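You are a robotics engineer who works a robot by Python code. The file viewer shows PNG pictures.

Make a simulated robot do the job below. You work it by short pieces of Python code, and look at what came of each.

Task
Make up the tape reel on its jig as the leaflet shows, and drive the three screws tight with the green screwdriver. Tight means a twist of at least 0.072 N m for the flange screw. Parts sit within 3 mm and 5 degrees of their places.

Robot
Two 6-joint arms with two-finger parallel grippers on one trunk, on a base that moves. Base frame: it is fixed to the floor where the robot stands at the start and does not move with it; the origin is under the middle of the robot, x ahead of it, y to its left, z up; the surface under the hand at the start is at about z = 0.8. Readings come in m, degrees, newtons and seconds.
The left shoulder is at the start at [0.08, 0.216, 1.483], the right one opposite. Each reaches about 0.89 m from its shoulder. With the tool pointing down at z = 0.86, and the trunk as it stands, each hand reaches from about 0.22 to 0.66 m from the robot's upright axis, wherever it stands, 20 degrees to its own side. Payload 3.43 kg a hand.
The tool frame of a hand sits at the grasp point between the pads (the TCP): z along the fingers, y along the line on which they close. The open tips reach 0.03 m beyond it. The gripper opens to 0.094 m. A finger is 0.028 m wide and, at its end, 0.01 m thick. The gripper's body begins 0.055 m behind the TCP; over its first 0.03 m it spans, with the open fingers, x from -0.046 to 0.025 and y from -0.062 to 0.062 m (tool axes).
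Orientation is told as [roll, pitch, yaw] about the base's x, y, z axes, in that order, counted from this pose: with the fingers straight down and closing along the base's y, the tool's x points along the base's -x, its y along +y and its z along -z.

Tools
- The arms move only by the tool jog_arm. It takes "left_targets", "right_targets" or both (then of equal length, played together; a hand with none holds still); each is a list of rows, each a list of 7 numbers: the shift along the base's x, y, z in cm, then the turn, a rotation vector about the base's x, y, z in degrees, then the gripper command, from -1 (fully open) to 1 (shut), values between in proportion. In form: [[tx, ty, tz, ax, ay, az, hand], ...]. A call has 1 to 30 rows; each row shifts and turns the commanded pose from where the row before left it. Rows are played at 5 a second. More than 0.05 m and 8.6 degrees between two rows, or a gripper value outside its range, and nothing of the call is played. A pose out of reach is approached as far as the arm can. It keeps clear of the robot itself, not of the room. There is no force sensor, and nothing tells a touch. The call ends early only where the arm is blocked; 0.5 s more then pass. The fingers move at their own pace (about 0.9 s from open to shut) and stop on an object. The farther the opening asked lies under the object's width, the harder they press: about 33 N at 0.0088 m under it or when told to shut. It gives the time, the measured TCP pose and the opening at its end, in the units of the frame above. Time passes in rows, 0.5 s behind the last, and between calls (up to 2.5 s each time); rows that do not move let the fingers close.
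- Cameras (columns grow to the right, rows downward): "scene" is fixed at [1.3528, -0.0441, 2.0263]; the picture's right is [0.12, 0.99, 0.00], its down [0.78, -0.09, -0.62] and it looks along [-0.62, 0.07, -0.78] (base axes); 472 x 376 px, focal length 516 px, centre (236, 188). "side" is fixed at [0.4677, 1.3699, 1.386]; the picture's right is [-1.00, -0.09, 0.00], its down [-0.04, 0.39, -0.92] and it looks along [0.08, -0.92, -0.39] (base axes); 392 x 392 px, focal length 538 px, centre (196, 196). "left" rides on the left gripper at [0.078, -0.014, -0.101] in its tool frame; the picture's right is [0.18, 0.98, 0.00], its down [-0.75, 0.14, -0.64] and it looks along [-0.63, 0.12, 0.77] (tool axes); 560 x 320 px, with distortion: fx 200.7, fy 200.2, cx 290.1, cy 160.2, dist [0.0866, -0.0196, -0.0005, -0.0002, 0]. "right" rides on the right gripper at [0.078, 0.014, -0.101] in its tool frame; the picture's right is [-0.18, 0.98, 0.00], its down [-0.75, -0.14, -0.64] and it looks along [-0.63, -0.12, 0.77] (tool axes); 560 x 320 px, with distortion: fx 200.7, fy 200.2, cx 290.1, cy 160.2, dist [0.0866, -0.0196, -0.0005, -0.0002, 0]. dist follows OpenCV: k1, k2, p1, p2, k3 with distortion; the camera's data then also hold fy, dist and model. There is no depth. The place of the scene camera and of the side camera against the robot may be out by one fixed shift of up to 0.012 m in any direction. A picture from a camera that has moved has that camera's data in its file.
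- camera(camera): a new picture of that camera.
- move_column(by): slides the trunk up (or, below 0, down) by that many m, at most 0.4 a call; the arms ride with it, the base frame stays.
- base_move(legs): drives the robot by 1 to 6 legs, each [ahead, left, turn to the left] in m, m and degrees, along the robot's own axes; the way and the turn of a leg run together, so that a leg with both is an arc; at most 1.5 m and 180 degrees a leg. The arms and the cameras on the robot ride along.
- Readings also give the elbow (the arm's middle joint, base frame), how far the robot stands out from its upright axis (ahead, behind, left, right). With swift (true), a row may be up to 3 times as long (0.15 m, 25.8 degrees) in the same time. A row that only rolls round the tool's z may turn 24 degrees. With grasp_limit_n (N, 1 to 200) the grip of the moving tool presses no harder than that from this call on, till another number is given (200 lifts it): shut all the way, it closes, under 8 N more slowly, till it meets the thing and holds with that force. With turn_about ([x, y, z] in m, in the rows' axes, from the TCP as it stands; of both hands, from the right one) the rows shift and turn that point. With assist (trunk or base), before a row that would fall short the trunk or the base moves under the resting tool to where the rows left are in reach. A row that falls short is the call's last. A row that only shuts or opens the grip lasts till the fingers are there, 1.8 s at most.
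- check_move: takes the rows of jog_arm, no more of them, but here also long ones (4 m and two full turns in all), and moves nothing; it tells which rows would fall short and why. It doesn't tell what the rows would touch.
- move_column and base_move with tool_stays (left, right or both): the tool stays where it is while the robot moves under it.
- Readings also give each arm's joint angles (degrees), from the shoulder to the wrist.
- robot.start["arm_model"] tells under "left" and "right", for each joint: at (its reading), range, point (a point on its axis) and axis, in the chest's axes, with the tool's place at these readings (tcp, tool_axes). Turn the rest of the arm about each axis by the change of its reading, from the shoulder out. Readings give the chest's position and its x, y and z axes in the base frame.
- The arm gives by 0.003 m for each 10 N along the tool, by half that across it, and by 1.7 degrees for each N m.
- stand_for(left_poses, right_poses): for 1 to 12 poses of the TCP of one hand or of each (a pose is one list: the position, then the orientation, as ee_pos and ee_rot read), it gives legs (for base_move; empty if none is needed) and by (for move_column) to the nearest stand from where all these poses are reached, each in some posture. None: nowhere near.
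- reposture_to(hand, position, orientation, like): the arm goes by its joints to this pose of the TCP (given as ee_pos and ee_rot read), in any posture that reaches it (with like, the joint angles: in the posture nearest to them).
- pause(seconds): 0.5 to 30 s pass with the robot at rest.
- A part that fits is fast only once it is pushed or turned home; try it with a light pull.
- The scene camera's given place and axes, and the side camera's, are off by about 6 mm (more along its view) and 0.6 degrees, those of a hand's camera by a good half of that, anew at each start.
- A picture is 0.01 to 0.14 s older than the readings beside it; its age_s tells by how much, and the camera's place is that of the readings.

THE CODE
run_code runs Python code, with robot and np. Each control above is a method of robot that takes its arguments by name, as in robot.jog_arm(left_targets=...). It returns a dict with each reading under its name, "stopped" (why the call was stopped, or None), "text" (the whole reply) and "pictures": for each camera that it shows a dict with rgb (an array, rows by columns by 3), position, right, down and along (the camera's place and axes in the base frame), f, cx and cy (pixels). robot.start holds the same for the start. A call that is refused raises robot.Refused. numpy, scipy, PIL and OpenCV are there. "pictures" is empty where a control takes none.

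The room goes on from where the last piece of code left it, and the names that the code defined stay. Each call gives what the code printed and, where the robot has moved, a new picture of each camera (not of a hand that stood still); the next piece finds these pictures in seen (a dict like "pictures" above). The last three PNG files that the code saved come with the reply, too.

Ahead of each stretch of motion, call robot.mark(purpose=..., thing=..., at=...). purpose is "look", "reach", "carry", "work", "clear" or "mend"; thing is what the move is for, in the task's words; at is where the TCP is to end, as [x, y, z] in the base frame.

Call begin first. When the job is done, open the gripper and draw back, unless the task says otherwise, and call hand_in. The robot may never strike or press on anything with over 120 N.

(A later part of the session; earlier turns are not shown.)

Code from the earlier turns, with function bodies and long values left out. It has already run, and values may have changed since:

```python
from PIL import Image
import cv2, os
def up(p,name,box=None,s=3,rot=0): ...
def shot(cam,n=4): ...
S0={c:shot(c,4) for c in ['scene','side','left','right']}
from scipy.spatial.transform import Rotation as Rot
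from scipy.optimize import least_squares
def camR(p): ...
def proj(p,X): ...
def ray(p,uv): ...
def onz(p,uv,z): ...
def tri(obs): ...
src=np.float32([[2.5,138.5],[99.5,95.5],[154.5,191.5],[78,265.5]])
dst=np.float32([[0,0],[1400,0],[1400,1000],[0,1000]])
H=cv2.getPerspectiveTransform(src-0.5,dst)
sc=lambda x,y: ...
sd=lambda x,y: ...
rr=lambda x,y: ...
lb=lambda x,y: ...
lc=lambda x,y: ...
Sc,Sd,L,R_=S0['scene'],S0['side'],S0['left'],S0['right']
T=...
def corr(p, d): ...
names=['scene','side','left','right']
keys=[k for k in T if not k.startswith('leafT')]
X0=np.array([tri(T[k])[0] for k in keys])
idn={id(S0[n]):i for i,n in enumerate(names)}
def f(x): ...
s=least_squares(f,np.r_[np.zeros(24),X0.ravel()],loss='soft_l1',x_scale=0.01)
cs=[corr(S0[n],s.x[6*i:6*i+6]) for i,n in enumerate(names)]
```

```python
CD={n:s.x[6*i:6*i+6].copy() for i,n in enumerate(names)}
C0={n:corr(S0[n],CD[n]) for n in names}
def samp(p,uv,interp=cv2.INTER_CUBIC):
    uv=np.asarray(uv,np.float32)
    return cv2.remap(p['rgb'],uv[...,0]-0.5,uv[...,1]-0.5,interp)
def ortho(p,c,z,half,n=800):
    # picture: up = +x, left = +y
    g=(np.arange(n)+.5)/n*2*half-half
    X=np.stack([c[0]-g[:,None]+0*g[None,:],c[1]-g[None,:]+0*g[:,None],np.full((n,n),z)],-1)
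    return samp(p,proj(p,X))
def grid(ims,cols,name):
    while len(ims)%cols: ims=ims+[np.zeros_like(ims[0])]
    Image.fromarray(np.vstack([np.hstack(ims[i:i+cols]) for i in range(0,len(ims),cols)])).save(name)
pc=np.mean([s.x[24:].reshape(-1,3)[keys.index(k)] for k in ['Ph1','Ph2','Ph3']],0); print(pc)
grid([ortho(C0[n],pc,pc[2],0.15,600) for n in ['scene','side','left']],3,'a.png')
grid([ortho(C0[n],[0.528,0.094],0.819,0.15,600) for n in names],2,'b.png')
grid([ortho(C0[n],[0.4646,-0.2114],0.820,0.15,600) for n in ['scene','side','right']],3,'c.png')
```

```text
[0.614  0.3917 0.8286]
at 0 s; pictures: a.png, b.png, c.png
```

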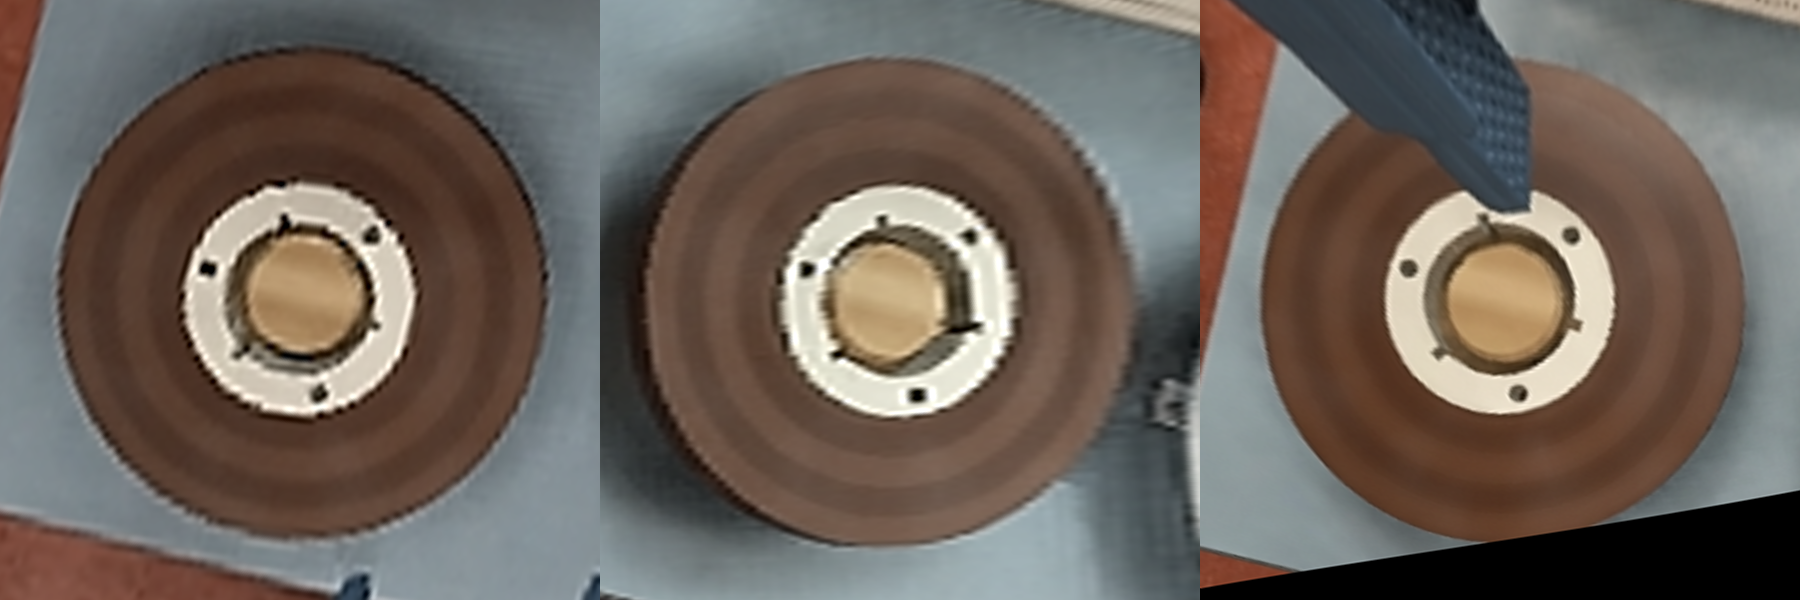

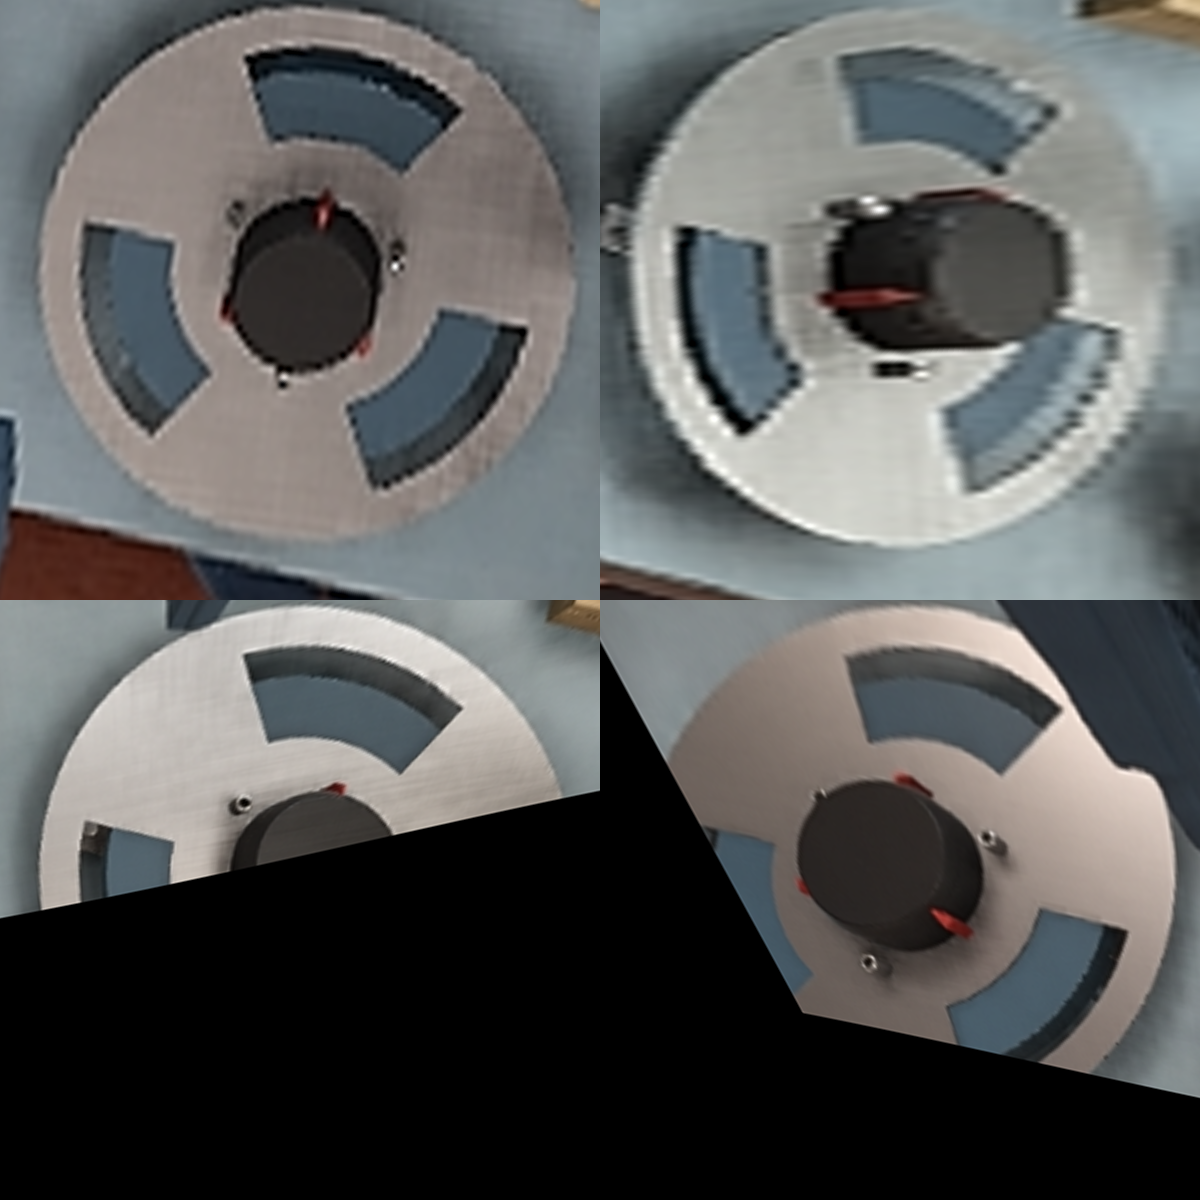

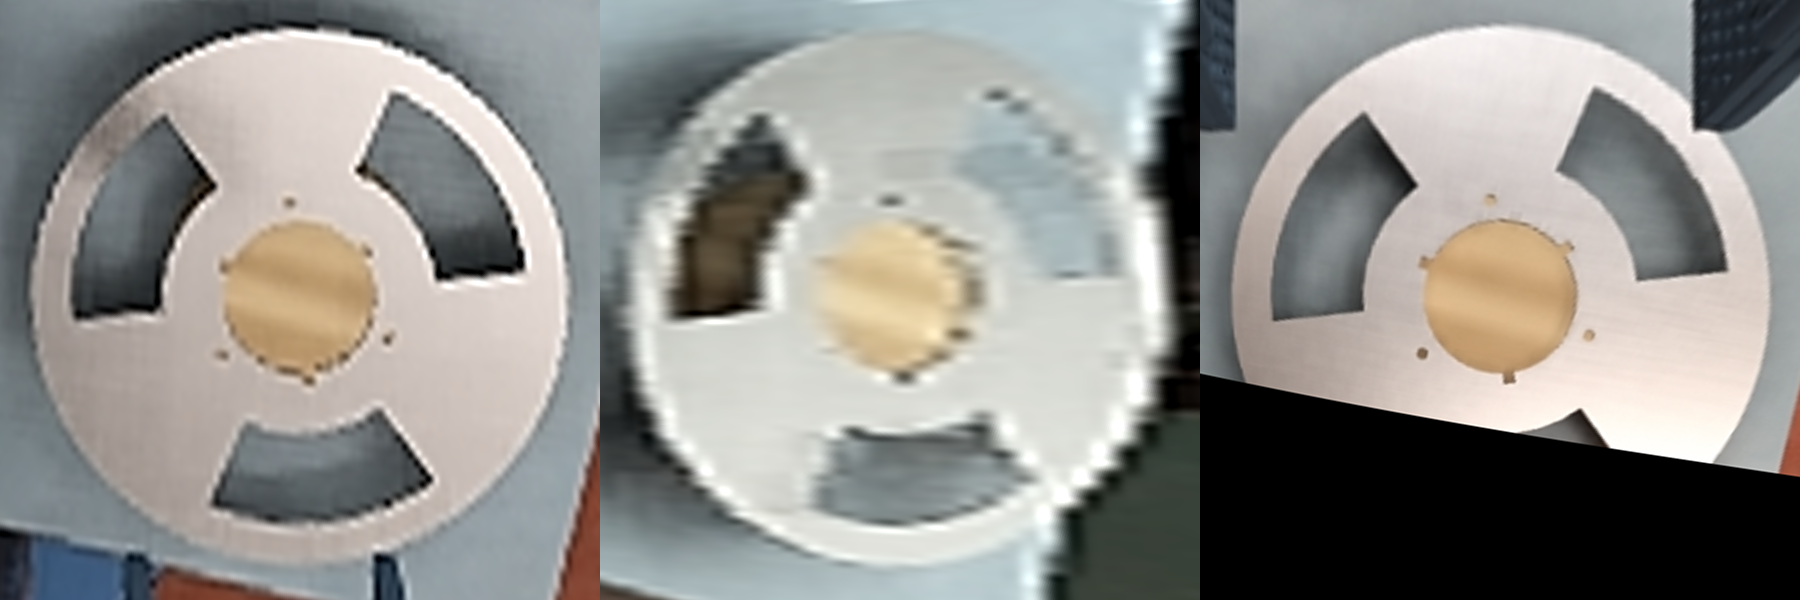

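```python
from scipy.ndimage import map_coordinates, gaussian_filter1d
def circ(c,r,z,a):
    a=np.radians(np.asarray(a,float)); return np.stack([c[0]+r*np.cos(a),c[1]+r*np.sin(a),np.full_like(a,z)],-1)
def radial(c,rs,z,a,off=0):
    a=np.radians(a); rs=np.asarray(rs,float); return np.stack([c[0]+rs*np.cos(a)-off*np.sin(a),c[1]+rs*np.sin(a)+off*np.cos(a),np.full_like(rs,z)],-1)
def flange_curves(c,z,ang,q,bore=False):
    cs=[circ(c,q['Ro'],z,np.arange(0,360,5.))]
    for k in range(3):
        a=ang+120*k; t=np.linspace(-26,26,12)
        cs+=[circ(c,q['r1'],z,a+t),circ(c,q['r2'],z,a+t)]
        rs=np.linspace(0.074,0.109,7)
        cs+=[radial(c,rs,z,a+q['wa']),radial(c,rs,z,a-q['wa'])]
        if bore: cs+=[circ(c,q['rb'],z,a+np.linspace(12,108,14))]
    return cs
def find_edges(p,curve,w=2.5,thr=6,mask=None):
    uv=proj(p,curve); t=np.gradient(uv,axis=0); t/=np.linalg.norm(t,axis=1,keepdims=True)+1e-9
    n=np.stack([-t[:,1],t[:,0]],-1)
    ss=np.arange(-w-1,w+1.01,0.25); img=p['rgb'].astype(float); Hh,Ww=img.shape[:2]
    out=[]
    for i in range(len(uv)):
        if not(3<uv[i,0]<Ww-3 and 3<uv[i,1]<Hh-3): continue
        if mask is not None and mask[int(uv[i,1]),int(uv[i,0])]: continue
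        pr=0
        for o in (-0.7,0,0.7):
            P=uv[i]+ss[:,None]*n[i]+o*t[i]
            pr=pr+np.stack([map_coordinates(img[...,c],[P[:,1]-.5,P[:,0]-.5],order=1,mode='nearest') for c in range(3)],-1)/3
        g=np.linalg.norm(gaussian_filter1d(pr,2,axis=0,order=1,mode='nearest'),axis=1)*4
        j=4+np.argmax(g[4:-4])
        if g[j]<thr or j in(4,len(ss)-5): continue
        dj=0.5*(g[j-1]-g[j+1])/(g[j-1]-2*g[j]+g[j+1]-1e-9)
        out.append((i,uv[i]+(ss[j]+dj*.25)*n[i],n[i]))
    if not out: return np.zeros(0,int),np.zeros((0,2)),np.zeros((0,2))
    return np.array([o[0] for o in out]),np.array([o[1] for o in out]),np.array([o[2] for o in out])
def draw(p,curves,name=None,box=None,s=4,pts=None):
    im=Image.fromarray(p['rgb']); box=box or (0,0,im.width,im.height)
    im=im.crop(box); a=np.array(im.resize((int(im.width*s),int(im.height*s)),Image.BICUBIC))
    for c in curves:
        for u in (proj(p,np.atleast_2d(c))-box[:2])*s:
            if np.all(np.abs(u)<1e4): cv2.circle(a,(int(u[0]),int(u[1])),1,(0,255,0),-1)
    if name: Image.fromarray(a).save(name)
    return a
def gripmask(p):
    r=p['rgb'].astype(int)
    m=((r[...,2]>r[...,0]+10)&(r.sum(-1)<260)).astype(np.uint8)
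    m=cv2.morphologyEx(m,cv2.MORPH_CLOSE,np.ones((5,5),np.uint8))
    n,lab=cv2.connectedComponents(m); keep=np.zeros_like(m)
    for i in range(1,n):
        ys=np.where(lab==i)[0]
        if ys.max()>165 and len(ys)>300: keep[lab==i]=1
    keep=cv2.dilate(keep,np.ones((9,9),np.uint8))>0
    return keep
Q=dict(Bx=0.5415,By=0.0905,Bz=0.8187,Ba=-14.,Tx=0.4665,Ty=-0.2118,Tz=0.820,Ta=-53.5,Px=0.6145,Py=0.3912,Pz=0.8286,Pt=0.8262,
       Ro=0.1335,r1=0.0685,r2=0.1135,wa=30.,rb=0.0381,Rp=0.121,Rh=0.057,Sr=0.034,Sz=0.841,gr=0.029,gz=0.825)
def model(q,n):
    B=(q['Bx'],q['By']);Tc=(q['Tx'],q['Ty']);Pc=(q['Px'],q['Py']); cs=[]
    cs+=flange_curves(B,q['Bz'],q['Ba'],q)
    if n!='left': cs+=flange_curves(Tc,q['Tz'],q['Ta'],q,True)
    if n!='right':
        cs+=[circ(Pc,q['Rh'],q['Pz'],np.arange(0,360,8.))]
        cs+=[circ(Pc,q['rb'],q['Pz'],12.8+120*k+np.linspace(12,108,12)) for k in range(3)]
        cp=S0[n]['position']; a0=np.degrees(np.arctan2(Pc[1]-cp[1],Pc[0]-cp[0]))
        cs+=[circ(Pc,q['Rp'],q['Pt'],round(a0/20)*20+np.arange(-80,81,4.))]
    return cs
masks={n:(gripmask(S0[n]) if n in('left','right') else None) for n in names}
fk=['Bx','By','Bz','Ba','Tx','Ty','Tz','Ta','Px','Py','Pz','Pt','Ro','r1','r2','wa','rb','Rp','Rh']
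for it,w in enumerate([3,2,1.5]):
    C0={n:corr(S0[n],CD[n]) for n in names}
    E={n:[find_edges(C0[n],c,w,8,masks[n]) for c in model(Q,n)] for n in names}
    def f(x):
        q=dict(Q); q.update(zip(fk,x[24:])); r=[]
        for i,n in enumerate(names):
            c=corr(S0[n],x[6*i:6*i+6])
            for cu,(ii,uv,nn) in zip(model(q,n),E[n]):
                if len(ii): r.append(((proj(c,cu[ii])-uv)*nn).sum(1)/(0.5 if i<2 else 0.3))
            sp,sr=(0.008,np.radians(.6)) if i<2 else (0.0025,np.radians(.35))
            r+=[x[6*i:6*i+3]/sp,x[6*i+3:6*i+6]/sr]
        return np.concatenate(r)
    x0=np.r_[np.concatenate([CD[n] for n in names]),[Q[k] for k in fk]]
    s2=least_squares(f,x0,loss='soft_l1',x_scale='jac')
    Q.update(zip(fk,s2.x[24:])); CD={n:s2.x[6*i:6*i+6].copy() for i,n in enumerate(names)}
    print(len(s2.fun),np.median(np.abs(s2.fun)))
print({k:round(v,4) for k,v in Q.items()})
for n in names: print(n,CD[n][:3]*1000,np.degrees(CD[n][3:]))
C0={n:corr(S0[n],CD[n]) for n in names}
draw(C0['left'],model(Q,'left'),'a.png',(0,0,500,180),3.5)
draw(C0['right'],model(Q,'right'),'b.png',(100,0,560,180),3.8)
draw(C0['side'],model(Q,'side'),'c.png',(100,130,310,300),7);
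```

```text
1527 0.252909079185573
1530 0.23432673304588295
1534 0.23149074647491785
{'Bx': np.float64(0.5387), 'By': np.float64(0.092), 'Bz': np.float64(0.819), 'Ba': np.float64(-13.7038), 'Tx': np.float64(0.465), 'Ty': np.float64(-0.2098), 'Tz': np.float64(0.8206), 'Ta': np.float64(-53.696), 'Px': np.float64(0.6122), 'Py': np.float64(0.3942), 'Pz': np.float64(0.8302), 'Pt': np.float64(0.8278), 'Ro': np.float64(0.134), 'r1': np.float64(0.0681), 'r2': np.float64(0.114), 'wa': np.float64(29.918), 'rb': np.float64(0.0382), 'Rp': np.float64(0.1225), 'Rh': np.float64(0.0575), 'Sr': 0.034, 'Sz': 0.841, 'gr': 0.029, 'gz': 0.825}
scene [-2.7029  4.9971  4.3614] [-0.1427 -0.4973  0.182 ]
side [-5.5043  1.772  -3.7938] [-0.3987  0.1462  0.3459]
left [-0.2163  1.0267 -7.3102] [0.0324 0.2733 0.2876]
right [ 0.2489 -1.1103  1.9947] [ 0.3264  0.2396 -0.298 ]
at 0 s; pictures: a.png, b.png, c.png
```

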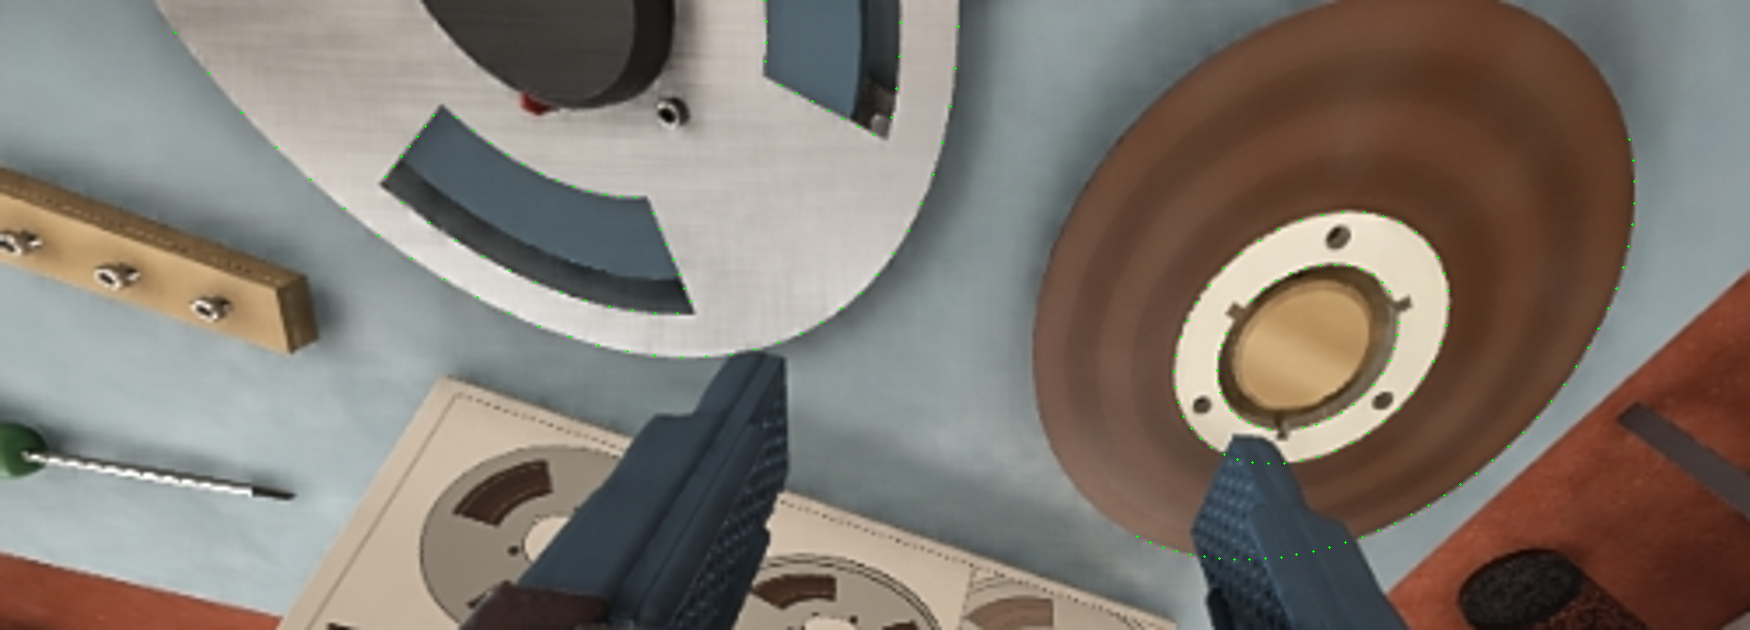

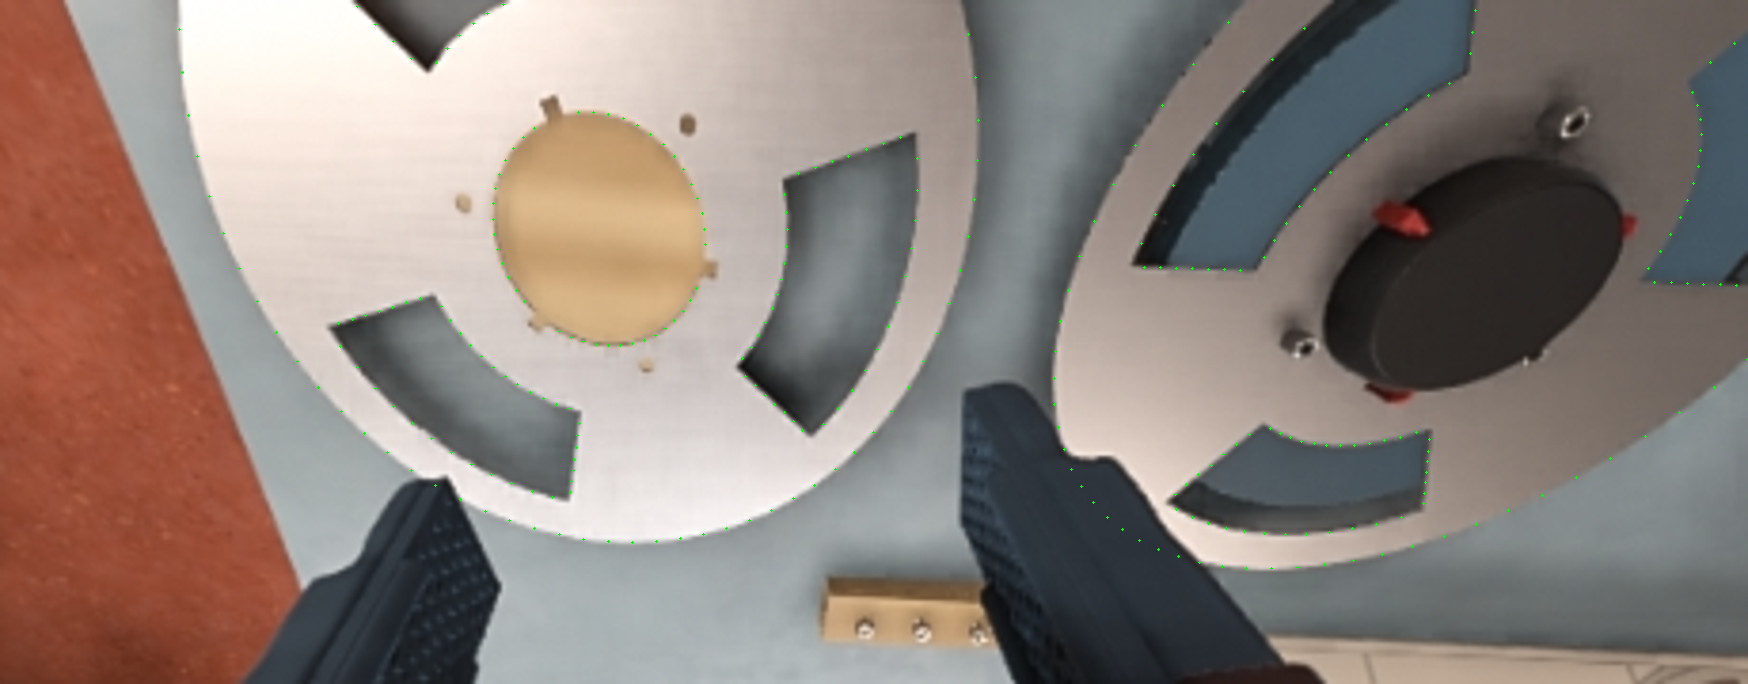

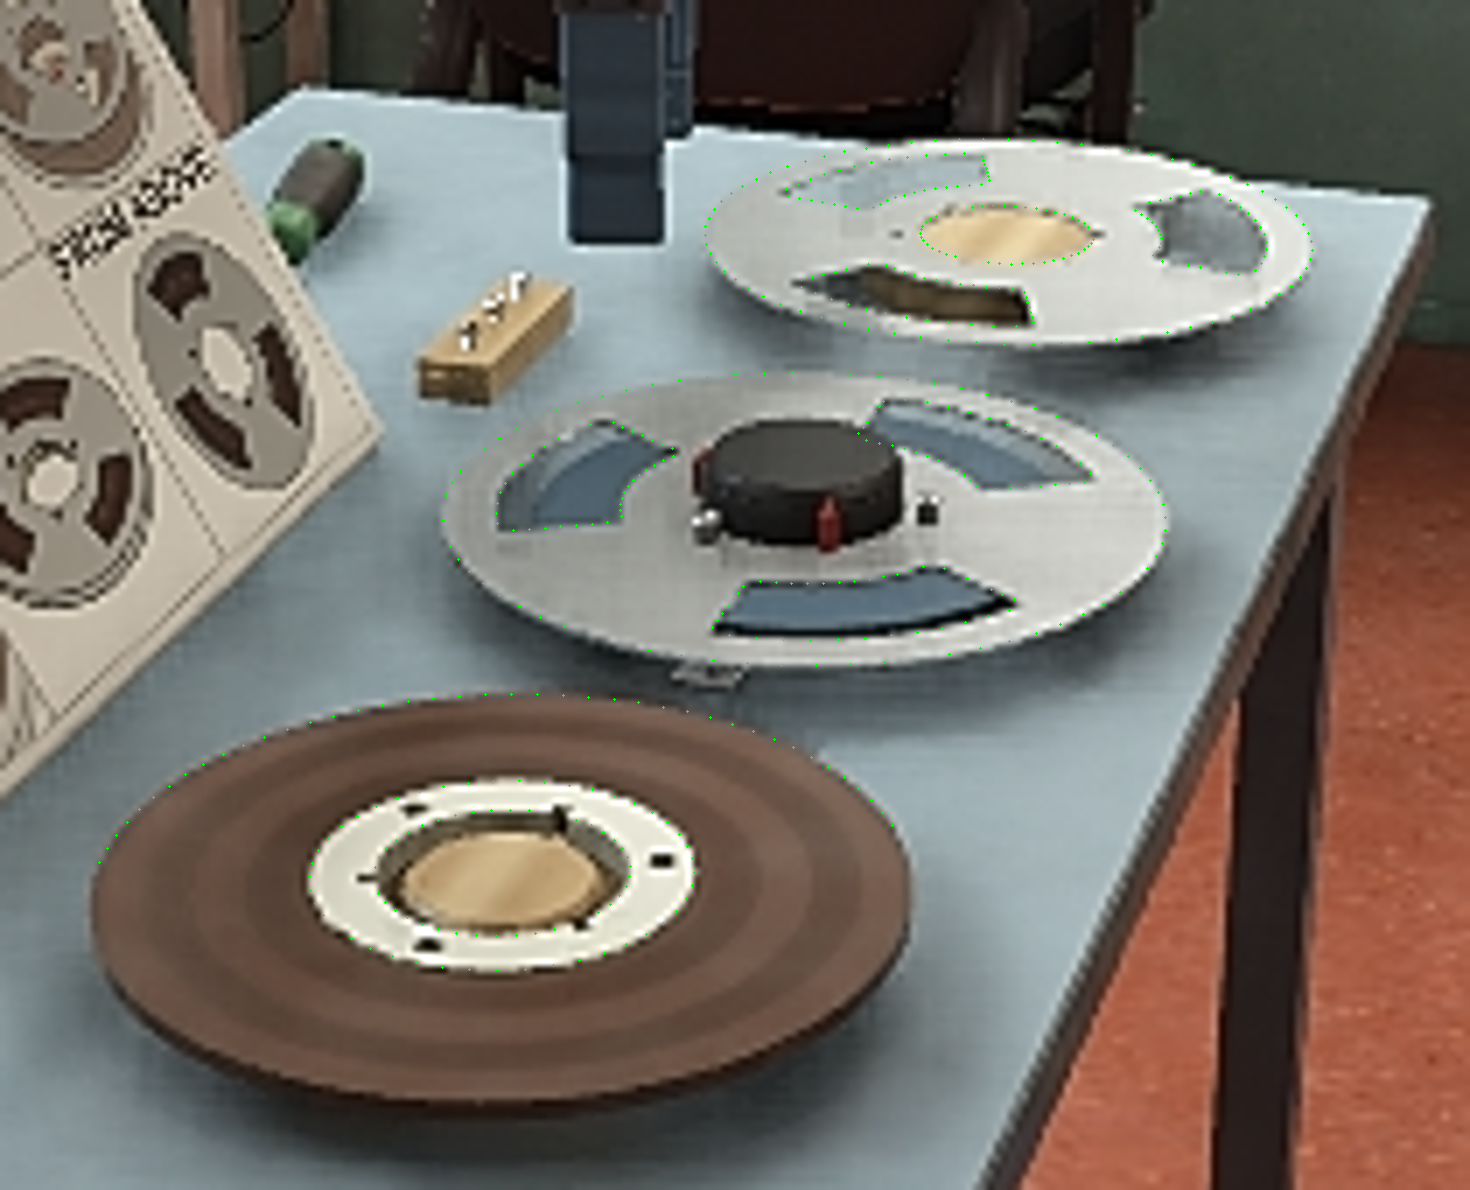

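```python
R0=np.diag([-1.,1,-1])
def Rtool(rpy): return Rot.from_euler('xyz',rpy,degrees=True).as_matrix()@R0
def rpy_of(R): return Rot.from_matrix(R@R0.T).as_euler('xyz',degrees=True)
st=robot.start
def pose(r,h): return np.array(r[h+'_ee_pos'],float),Rtool(r[h+'_ee_rot'])
ims=[]
for h in ['left','right']:
    p,R=pose(st,h); w=st[h+'_opening']/2
    print(h,R.T@(S0[h]['position']-p),camR(S0[h])@R)
    cs=[]
    for sg in(-1,1):
        cs.append(np.array([[x,sg*w,0.03] for x in np.linspace(-.014,.014,8)]+[[sx*.014,sg*w,z] for sx in(-1,1) for z in np.linspace(-.03,.03,13)]+[[.014,sg*(w+.01),.03]])@R.T+p)
    box=(130,85,450,205) if h=='left' else (130,85,450,205)
    ims.append(draw(C0[h],cs,None,box,5.5))
grid(ims,1,'a.png')
B=(Q['Bx'],Q['By']); Pc=(Q['Px'],Q['Py']); A=np.arange(0,360,6.)
def sp(n): return [circ(B,0.0375,Q['Bz'],A),circ(B,0.0345,Q['Bz']+0.026,A)]+[circ(B,0.048,z,[-13.7+60+120*k for k in range(3)]) for z in (Q['Bz'],Q['Bz']+0.009)]
grid([draw(C0['side'],sp(0),None,(190,180,245,215),16),draw(C0['right'],sp(0),None,(425,25,545,120),880/120)[:560]],2,'b.png')
def pg(n): return [circ(Pc,0.029,Q['Pz']-0.004,A),circ(Pc,Q['Rp'],Q['Pt']-0.0064,np.arange(0,360,2.))]
grid([draw(C0['side'],pg(0),None,(135,235,205,295),12),draw(C0['left'],pg(0),None,(340,68,410,128),12)],2,'c.png')
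```

```text
left [ 0.0788 -0.0135 -0.1018] [[ 0.1847  0.9828  0.0011]
 [-0.7522  0.1421 -0.6434]
 [-0.6325  0.118   0.7655]]
right [ 0.0788  0.0162 -0.1019] [[-0.184   0.9829 -0.0024]
 [-0.7517 -0.1423 -0.644 ]
 [-0.6334 -0.1167  0.765 ]]
at 0 s; pictures: a.png, b.png, c.png
```

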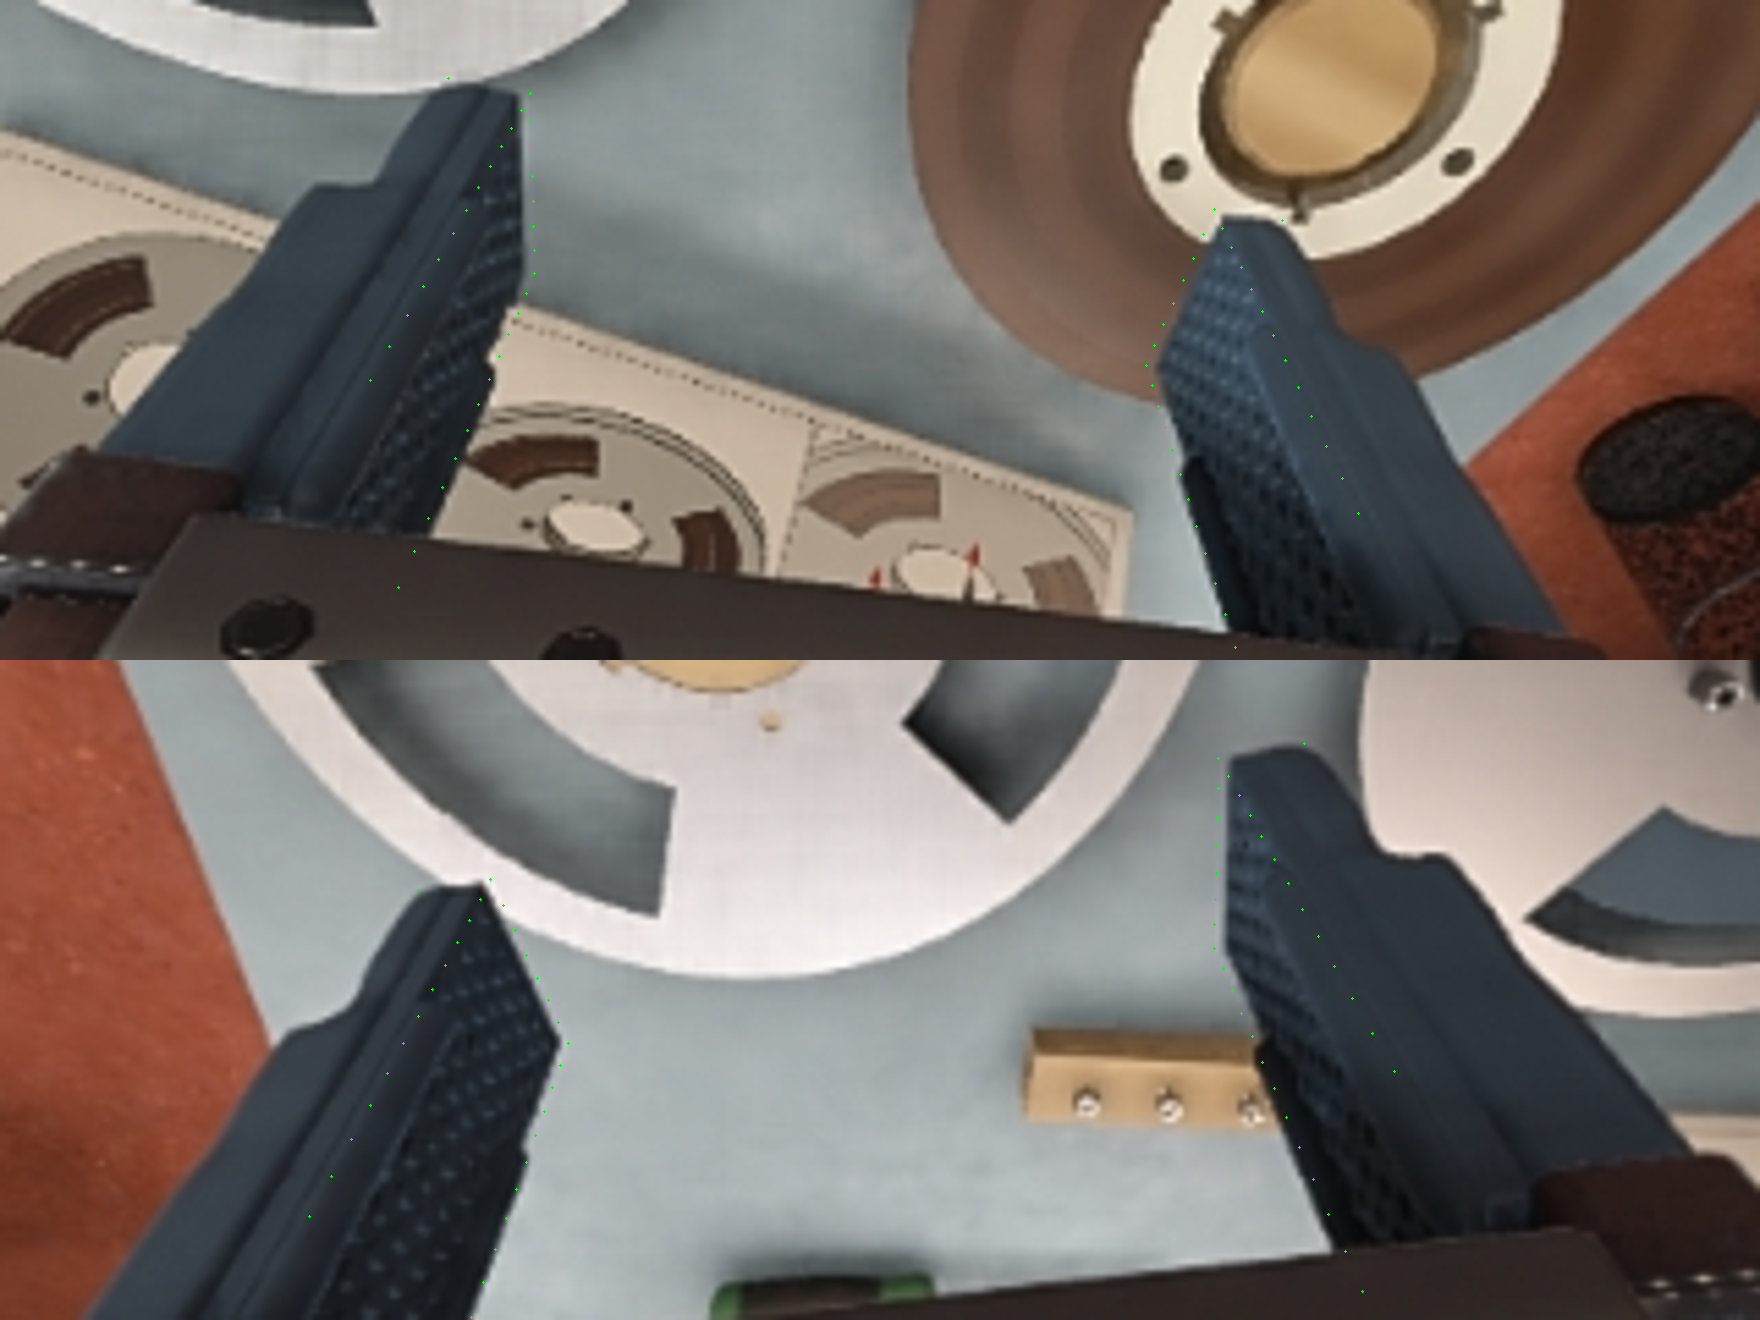

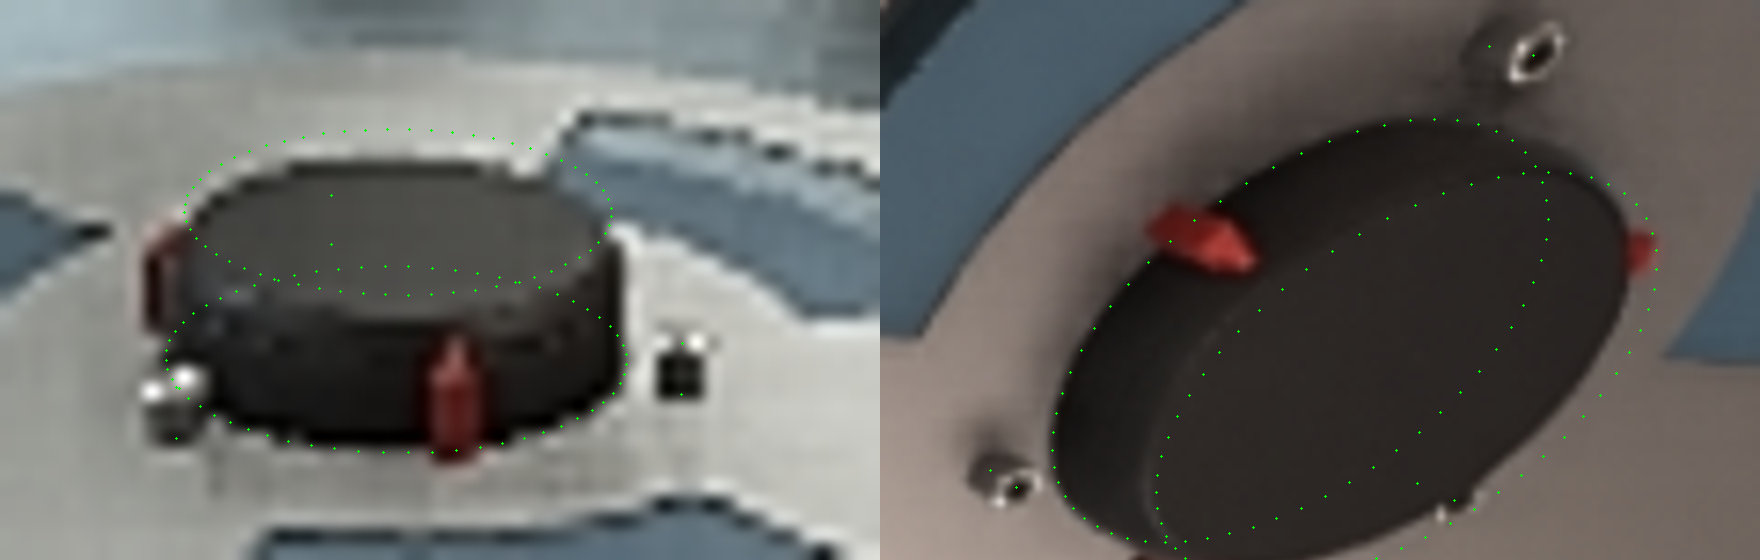

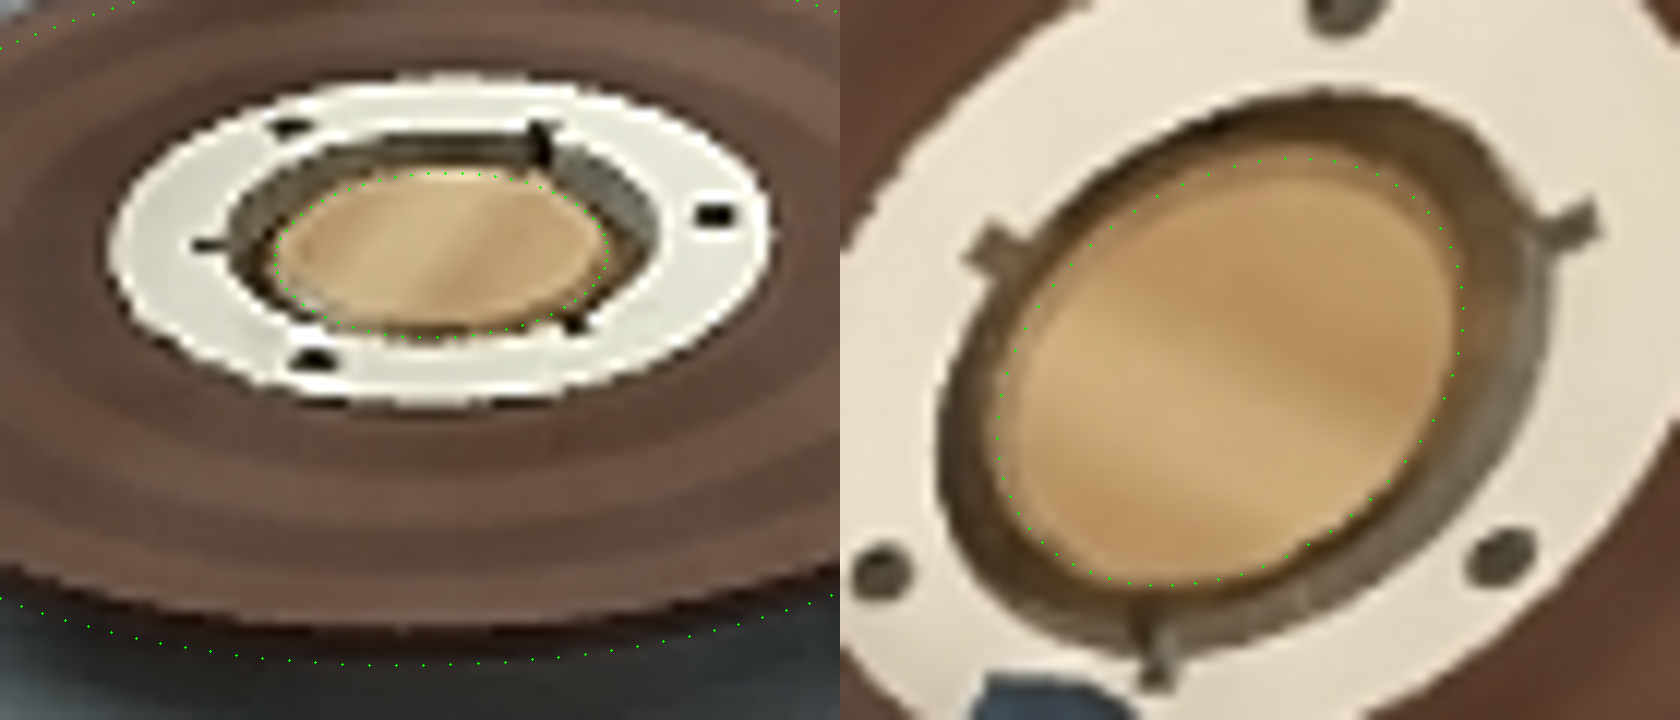

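```python
def Rz(a): return Rot.from_euler('z',a,degrees=True).as_matrix()
def Rv(v): return Rot.from_rotvec(np.radians(np.asarray(v,float))).as_matrix()
def rvec(R): return np.degrees(Rot.from_matrix(R).as_rotvec())
def pair(c,z,th,d):
    u=np.array([-np.sin(np.radians(th)),np.cos(np.radians(th)),0]); c=np.array([c[0],c[1],z])
    return {'left':(c+d*u,Rz(th-90)@R0),'right':(c-d*u,Rz(th+90)@R0)}
def P6(pr): return list(map(float,pr[0]))+list(map(float,rpy_of(pr[1])))
for thp in (0,-10):
    ps=[pair(Pc,0.848,thp,0.126),pair(Pc,0.89,thp,0.126),pair(B,0.89,thp-26.5,0.126),pair(B,0.848,thp-26.5,0.126)]
    r=robot.stand_for(left_poses=[P6(p['left']) for p in ps],right_poses=[P6(p['right']) for p in ps]); print(r['text'])
# pancake keyway angle from the holes and keyways in the left picture
im=ortho(C0['left'],Pc,Q['Pz'],0.065,900); im2=ortho(C0['right'],(Q['Tx'],Q['Ty']),Q['Tz'],0.065,900)
grid([im,im2],2,'a.png')
def blob(p,c,z,r,a,rad=0.0065):
    X=circ(c,r,z,[a])[0]; im=ortho(p,X,z,rad,60).astype(float).sum(-1)
    g=(np.arange(60)+.5)/60*2*rad-rad; m=np.hypot(g[:,None],g[None,:])<rad
    w=np.clip(np.percentile(im[m],85)-im-40,0,None)*m
    return X[:2]-np.array([(w*g[:,None]).sum(),(w*g[None,:]).sum()])/w.sum()
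hs=np.array([blob(C0['left'],Pc,Q['Pz'],0.048,12.8+60+120*k) for k in range(3)])
d=hs-hs.mean(0); print(hs.mean(0),Pc,np.hypot(*d.T),np.degrees(np.arctan2(d[:,1],d[:,0]))%120-60)
```

```text
legs: [[0.225, 0.225, 0.0]]
by: -0.1
legs: [[0.225, 0.15, 0.0]]
by: -0.1
[0.6122 0.3941] (np.float64(0.6121866360058837), np.float64(0.394213622795174)) [0.0483 0.0483 0.0481] [11.24   11.4476 11.3563]
at 0 s; pictures: scene, side, a.png
```

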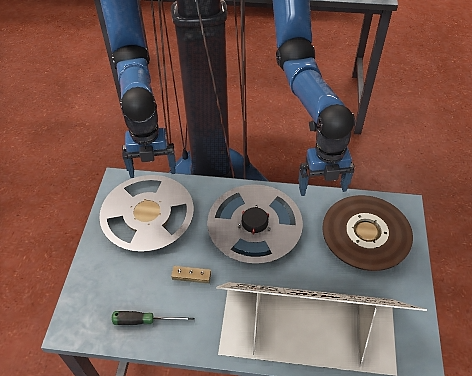

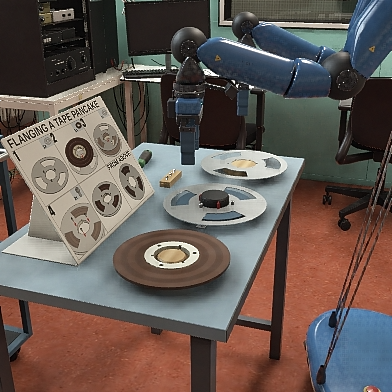

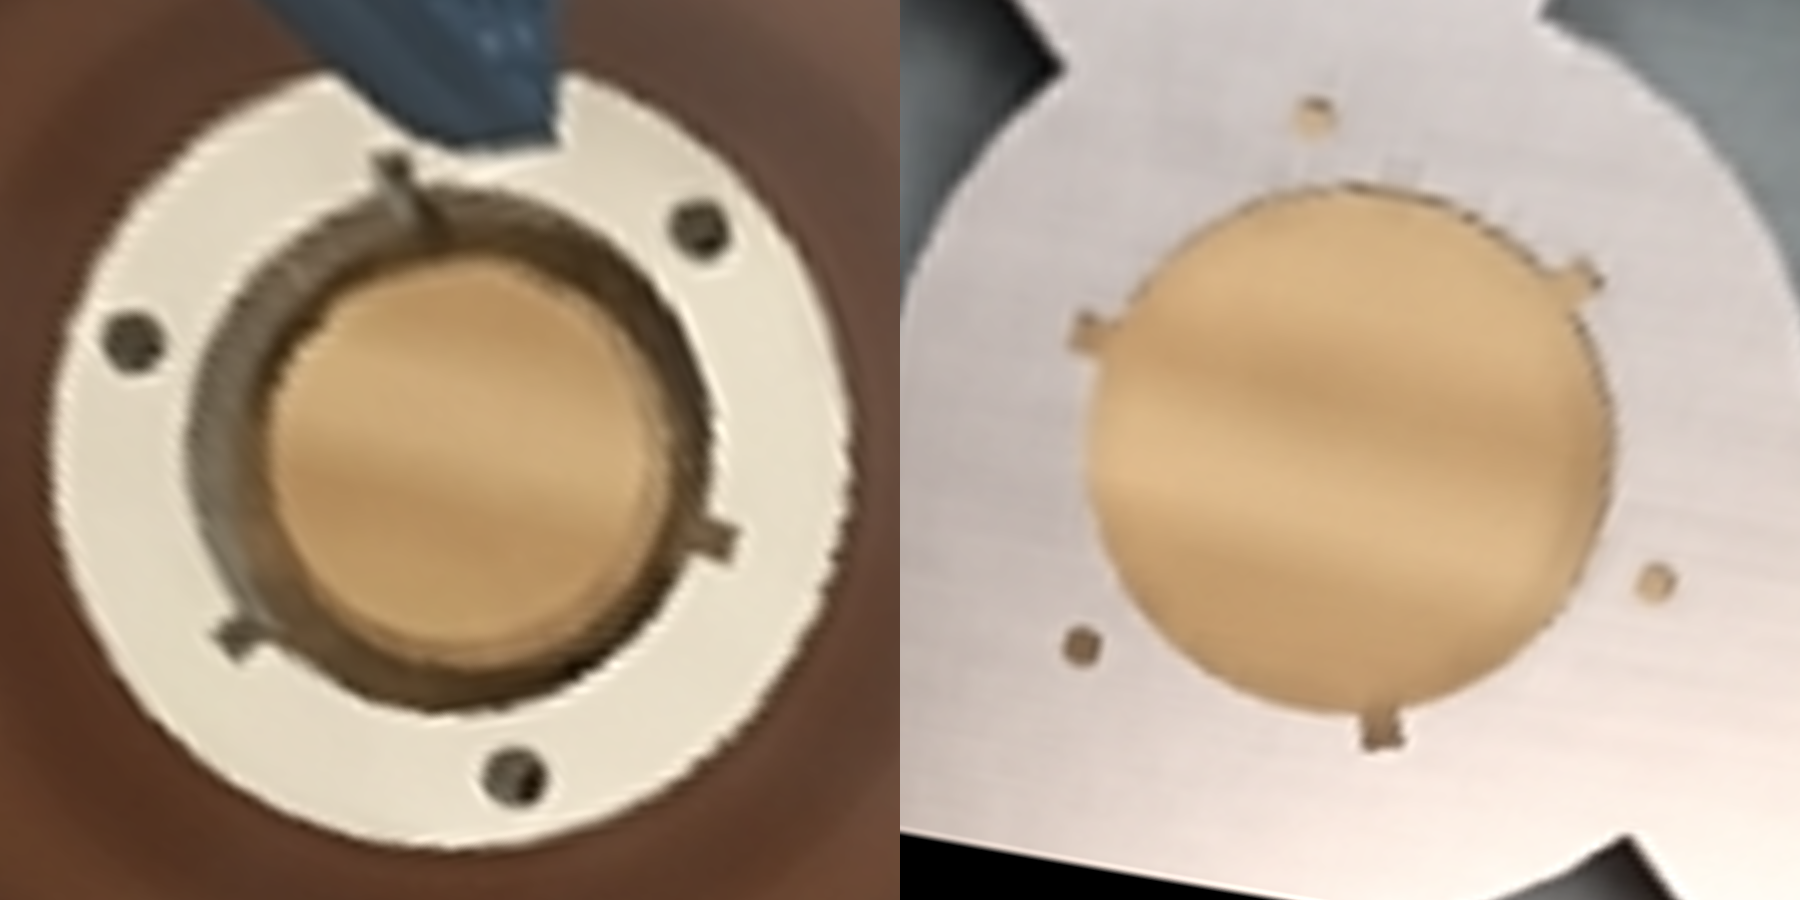

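```python
AM=robot.start['arm_model']
def fk_arm(h,q):
    m=AM[h]; R=np.eye(3); t=np.zeros(3); el=None
    for j in range(7):
        ax=np.array(m['axis'][j])
        if not ax.any(): continue
        Rj=Rot.from_rotvec(ax/np.linalg.norm(ax)*np.radians(q[j]-m['at'][j])).as_matrix(); pj=np.array(m['point'][j])
        t=t+R@(pj-Rj@pj); R=R@Rj
    return R@np.array(m['tcp'])+t, R@np.array(m['tool_axes']).T
def ik(h,p,R,chest,head=0,q0=None):
    m=AM[h]; Rc=Rz(head); pl=Rc.T@(np.array(p)-chest); Rl=Rc.T@R
    q0=np.array(m['at'] if q0 is None else q0,float)
    def f(q):
        a,b=fk_arm(h,q); return np.r_[(a-pl)*1000,np.degrees(Rot.from_matrix(b@Rl.T).as_rotvec())*3,(q-q0)*1e-4]
    s=least_squares(f,q0); rg=np.array(m['range']); ok=np.all((s.x>=rg[:,0]-.01)&(s.x<=rg[:,1]+.01)) and s.cost<0.5
    return s.x.round(1),ok
cmd={'left':(np.array([0.5854,0.2539,1.0282]),R0.copy()),'right':(np.array([0.4735,-0.1675,1.027]),R0.copy())}
def rows_for(h,poses,start=None,g=-1):
    p,R=start or cmd[h]; out=[]
    for pp,RR in poses:
        out.append(list((pp-p)*100)+list(rvec(RR@R.T))+[g]); p,R=pp,RR
    return [[float(v) for v in r] for r in out]
for S,thp in [((0.07,0.15,-0.11),-10),((0.1,0.15,-0.11),-10)]:
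    ps=[pair(Pc,0.89,thp,0.14),pair(Pc,0.848,thp,0.126),pair(Pc,0.89,thp,0.126),pair(B,0.89,thp-25,0.126),pair(B,0.848,thp-25,0.126)]
    ch=np.array([0,0,1.4816])+S
    for p in ps: print([ik(h,*p[h],ch) for h in('left','right')])
    sh=lambda pr:(pr[0]-S,pr[1])
    r=robot.check_move(left_targets=rows_for('left',[sh(p['left']) for p in ps]),right_targets=rows_for('right',[sh(p['right']) for p in ps])); print(r['text'])
```

```text
[(array([  18.9,   26.7,    0. ,   75.3,    0. , -102. , -118.9]), np.True_), (array([-36.3,  32.1,  -0. ,  66.4,   0. , -98.5, -43.7]), np.True_)]
[(array([  17.5,   25.3,   -0. ,   70.1,    0. ,  -95.4, -117.5]), np.True_), (array([-37.3,  34.7,  -0. ,  54.3,   0. , -89.1, -42.7]), np.True_)]
[(array([  17.5,   25.6,   -0. ,   77.1,    0. , -102.7, -117.5]), np.True_), (array([-37.3,  34.2,  -0. ,  62.9,   0. , -97. , -42.7]), np.True_)]
[(array([ -20.3,   22.8,   -0. ,   81.5,    0. , -104.3, -104.7]), np.True_), (array([  -9.7,   -3.7,    0. ,  116.1,    0. , -112.5,  -45.3]), np.True_)]
[(array([ -20.3,   22.3,   -0. ,   74.7,    0. ,  -97.1, -104.7]), np.True_), (array([  -9.7,   -5.1,    0. ,  109.9,    0. , -104.8,  -45.3]), np.True_)]
every row is in reach
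[(array([  20. ,   21.9,    0. ,   82.9,    0. , -104.8, -120. ]), np.True_), (array([ -38.3,   27.7,    0. ,   73.8,    0. , -101.5,  -41.7]), np.True_)]
[(array([  18.6,   20.2,   -0. ,   78. ,    0. ,  -98.2, -118.6]), np.True_), (array([-39.3,  29.6,  -0. ,  63. ,   0. , -92.7, -40.7]), np.True_)]
[(array([  18.6,   20.8,    0. ,   84.6,    0. , -105.4, -118.6]), np.True_), (array([ -39.3,   29.6,    0. ,   70.6,    0. , -100.2,  -40.7]), np.True_)]
[(array([ -21.6,   18.3,   -0. ,   88.4,    0. , -106.7, -103.4]), np.True_), (array([ -10.7,   -8.3,    0. ,  120.8,    0. , -112.5,  -44.3]), np.True_)]
[(array([ -21.6,   17.5,    0. ,   81.9,    0. ,  -99.4, -103.4]), np.True_), (array([ -10.7,   -9.7,   -0. ,  114.4,    0. , -104.7,  -44.3]), np.True_)]
every row is in reach
at 0 s; pictures: scene, side
```

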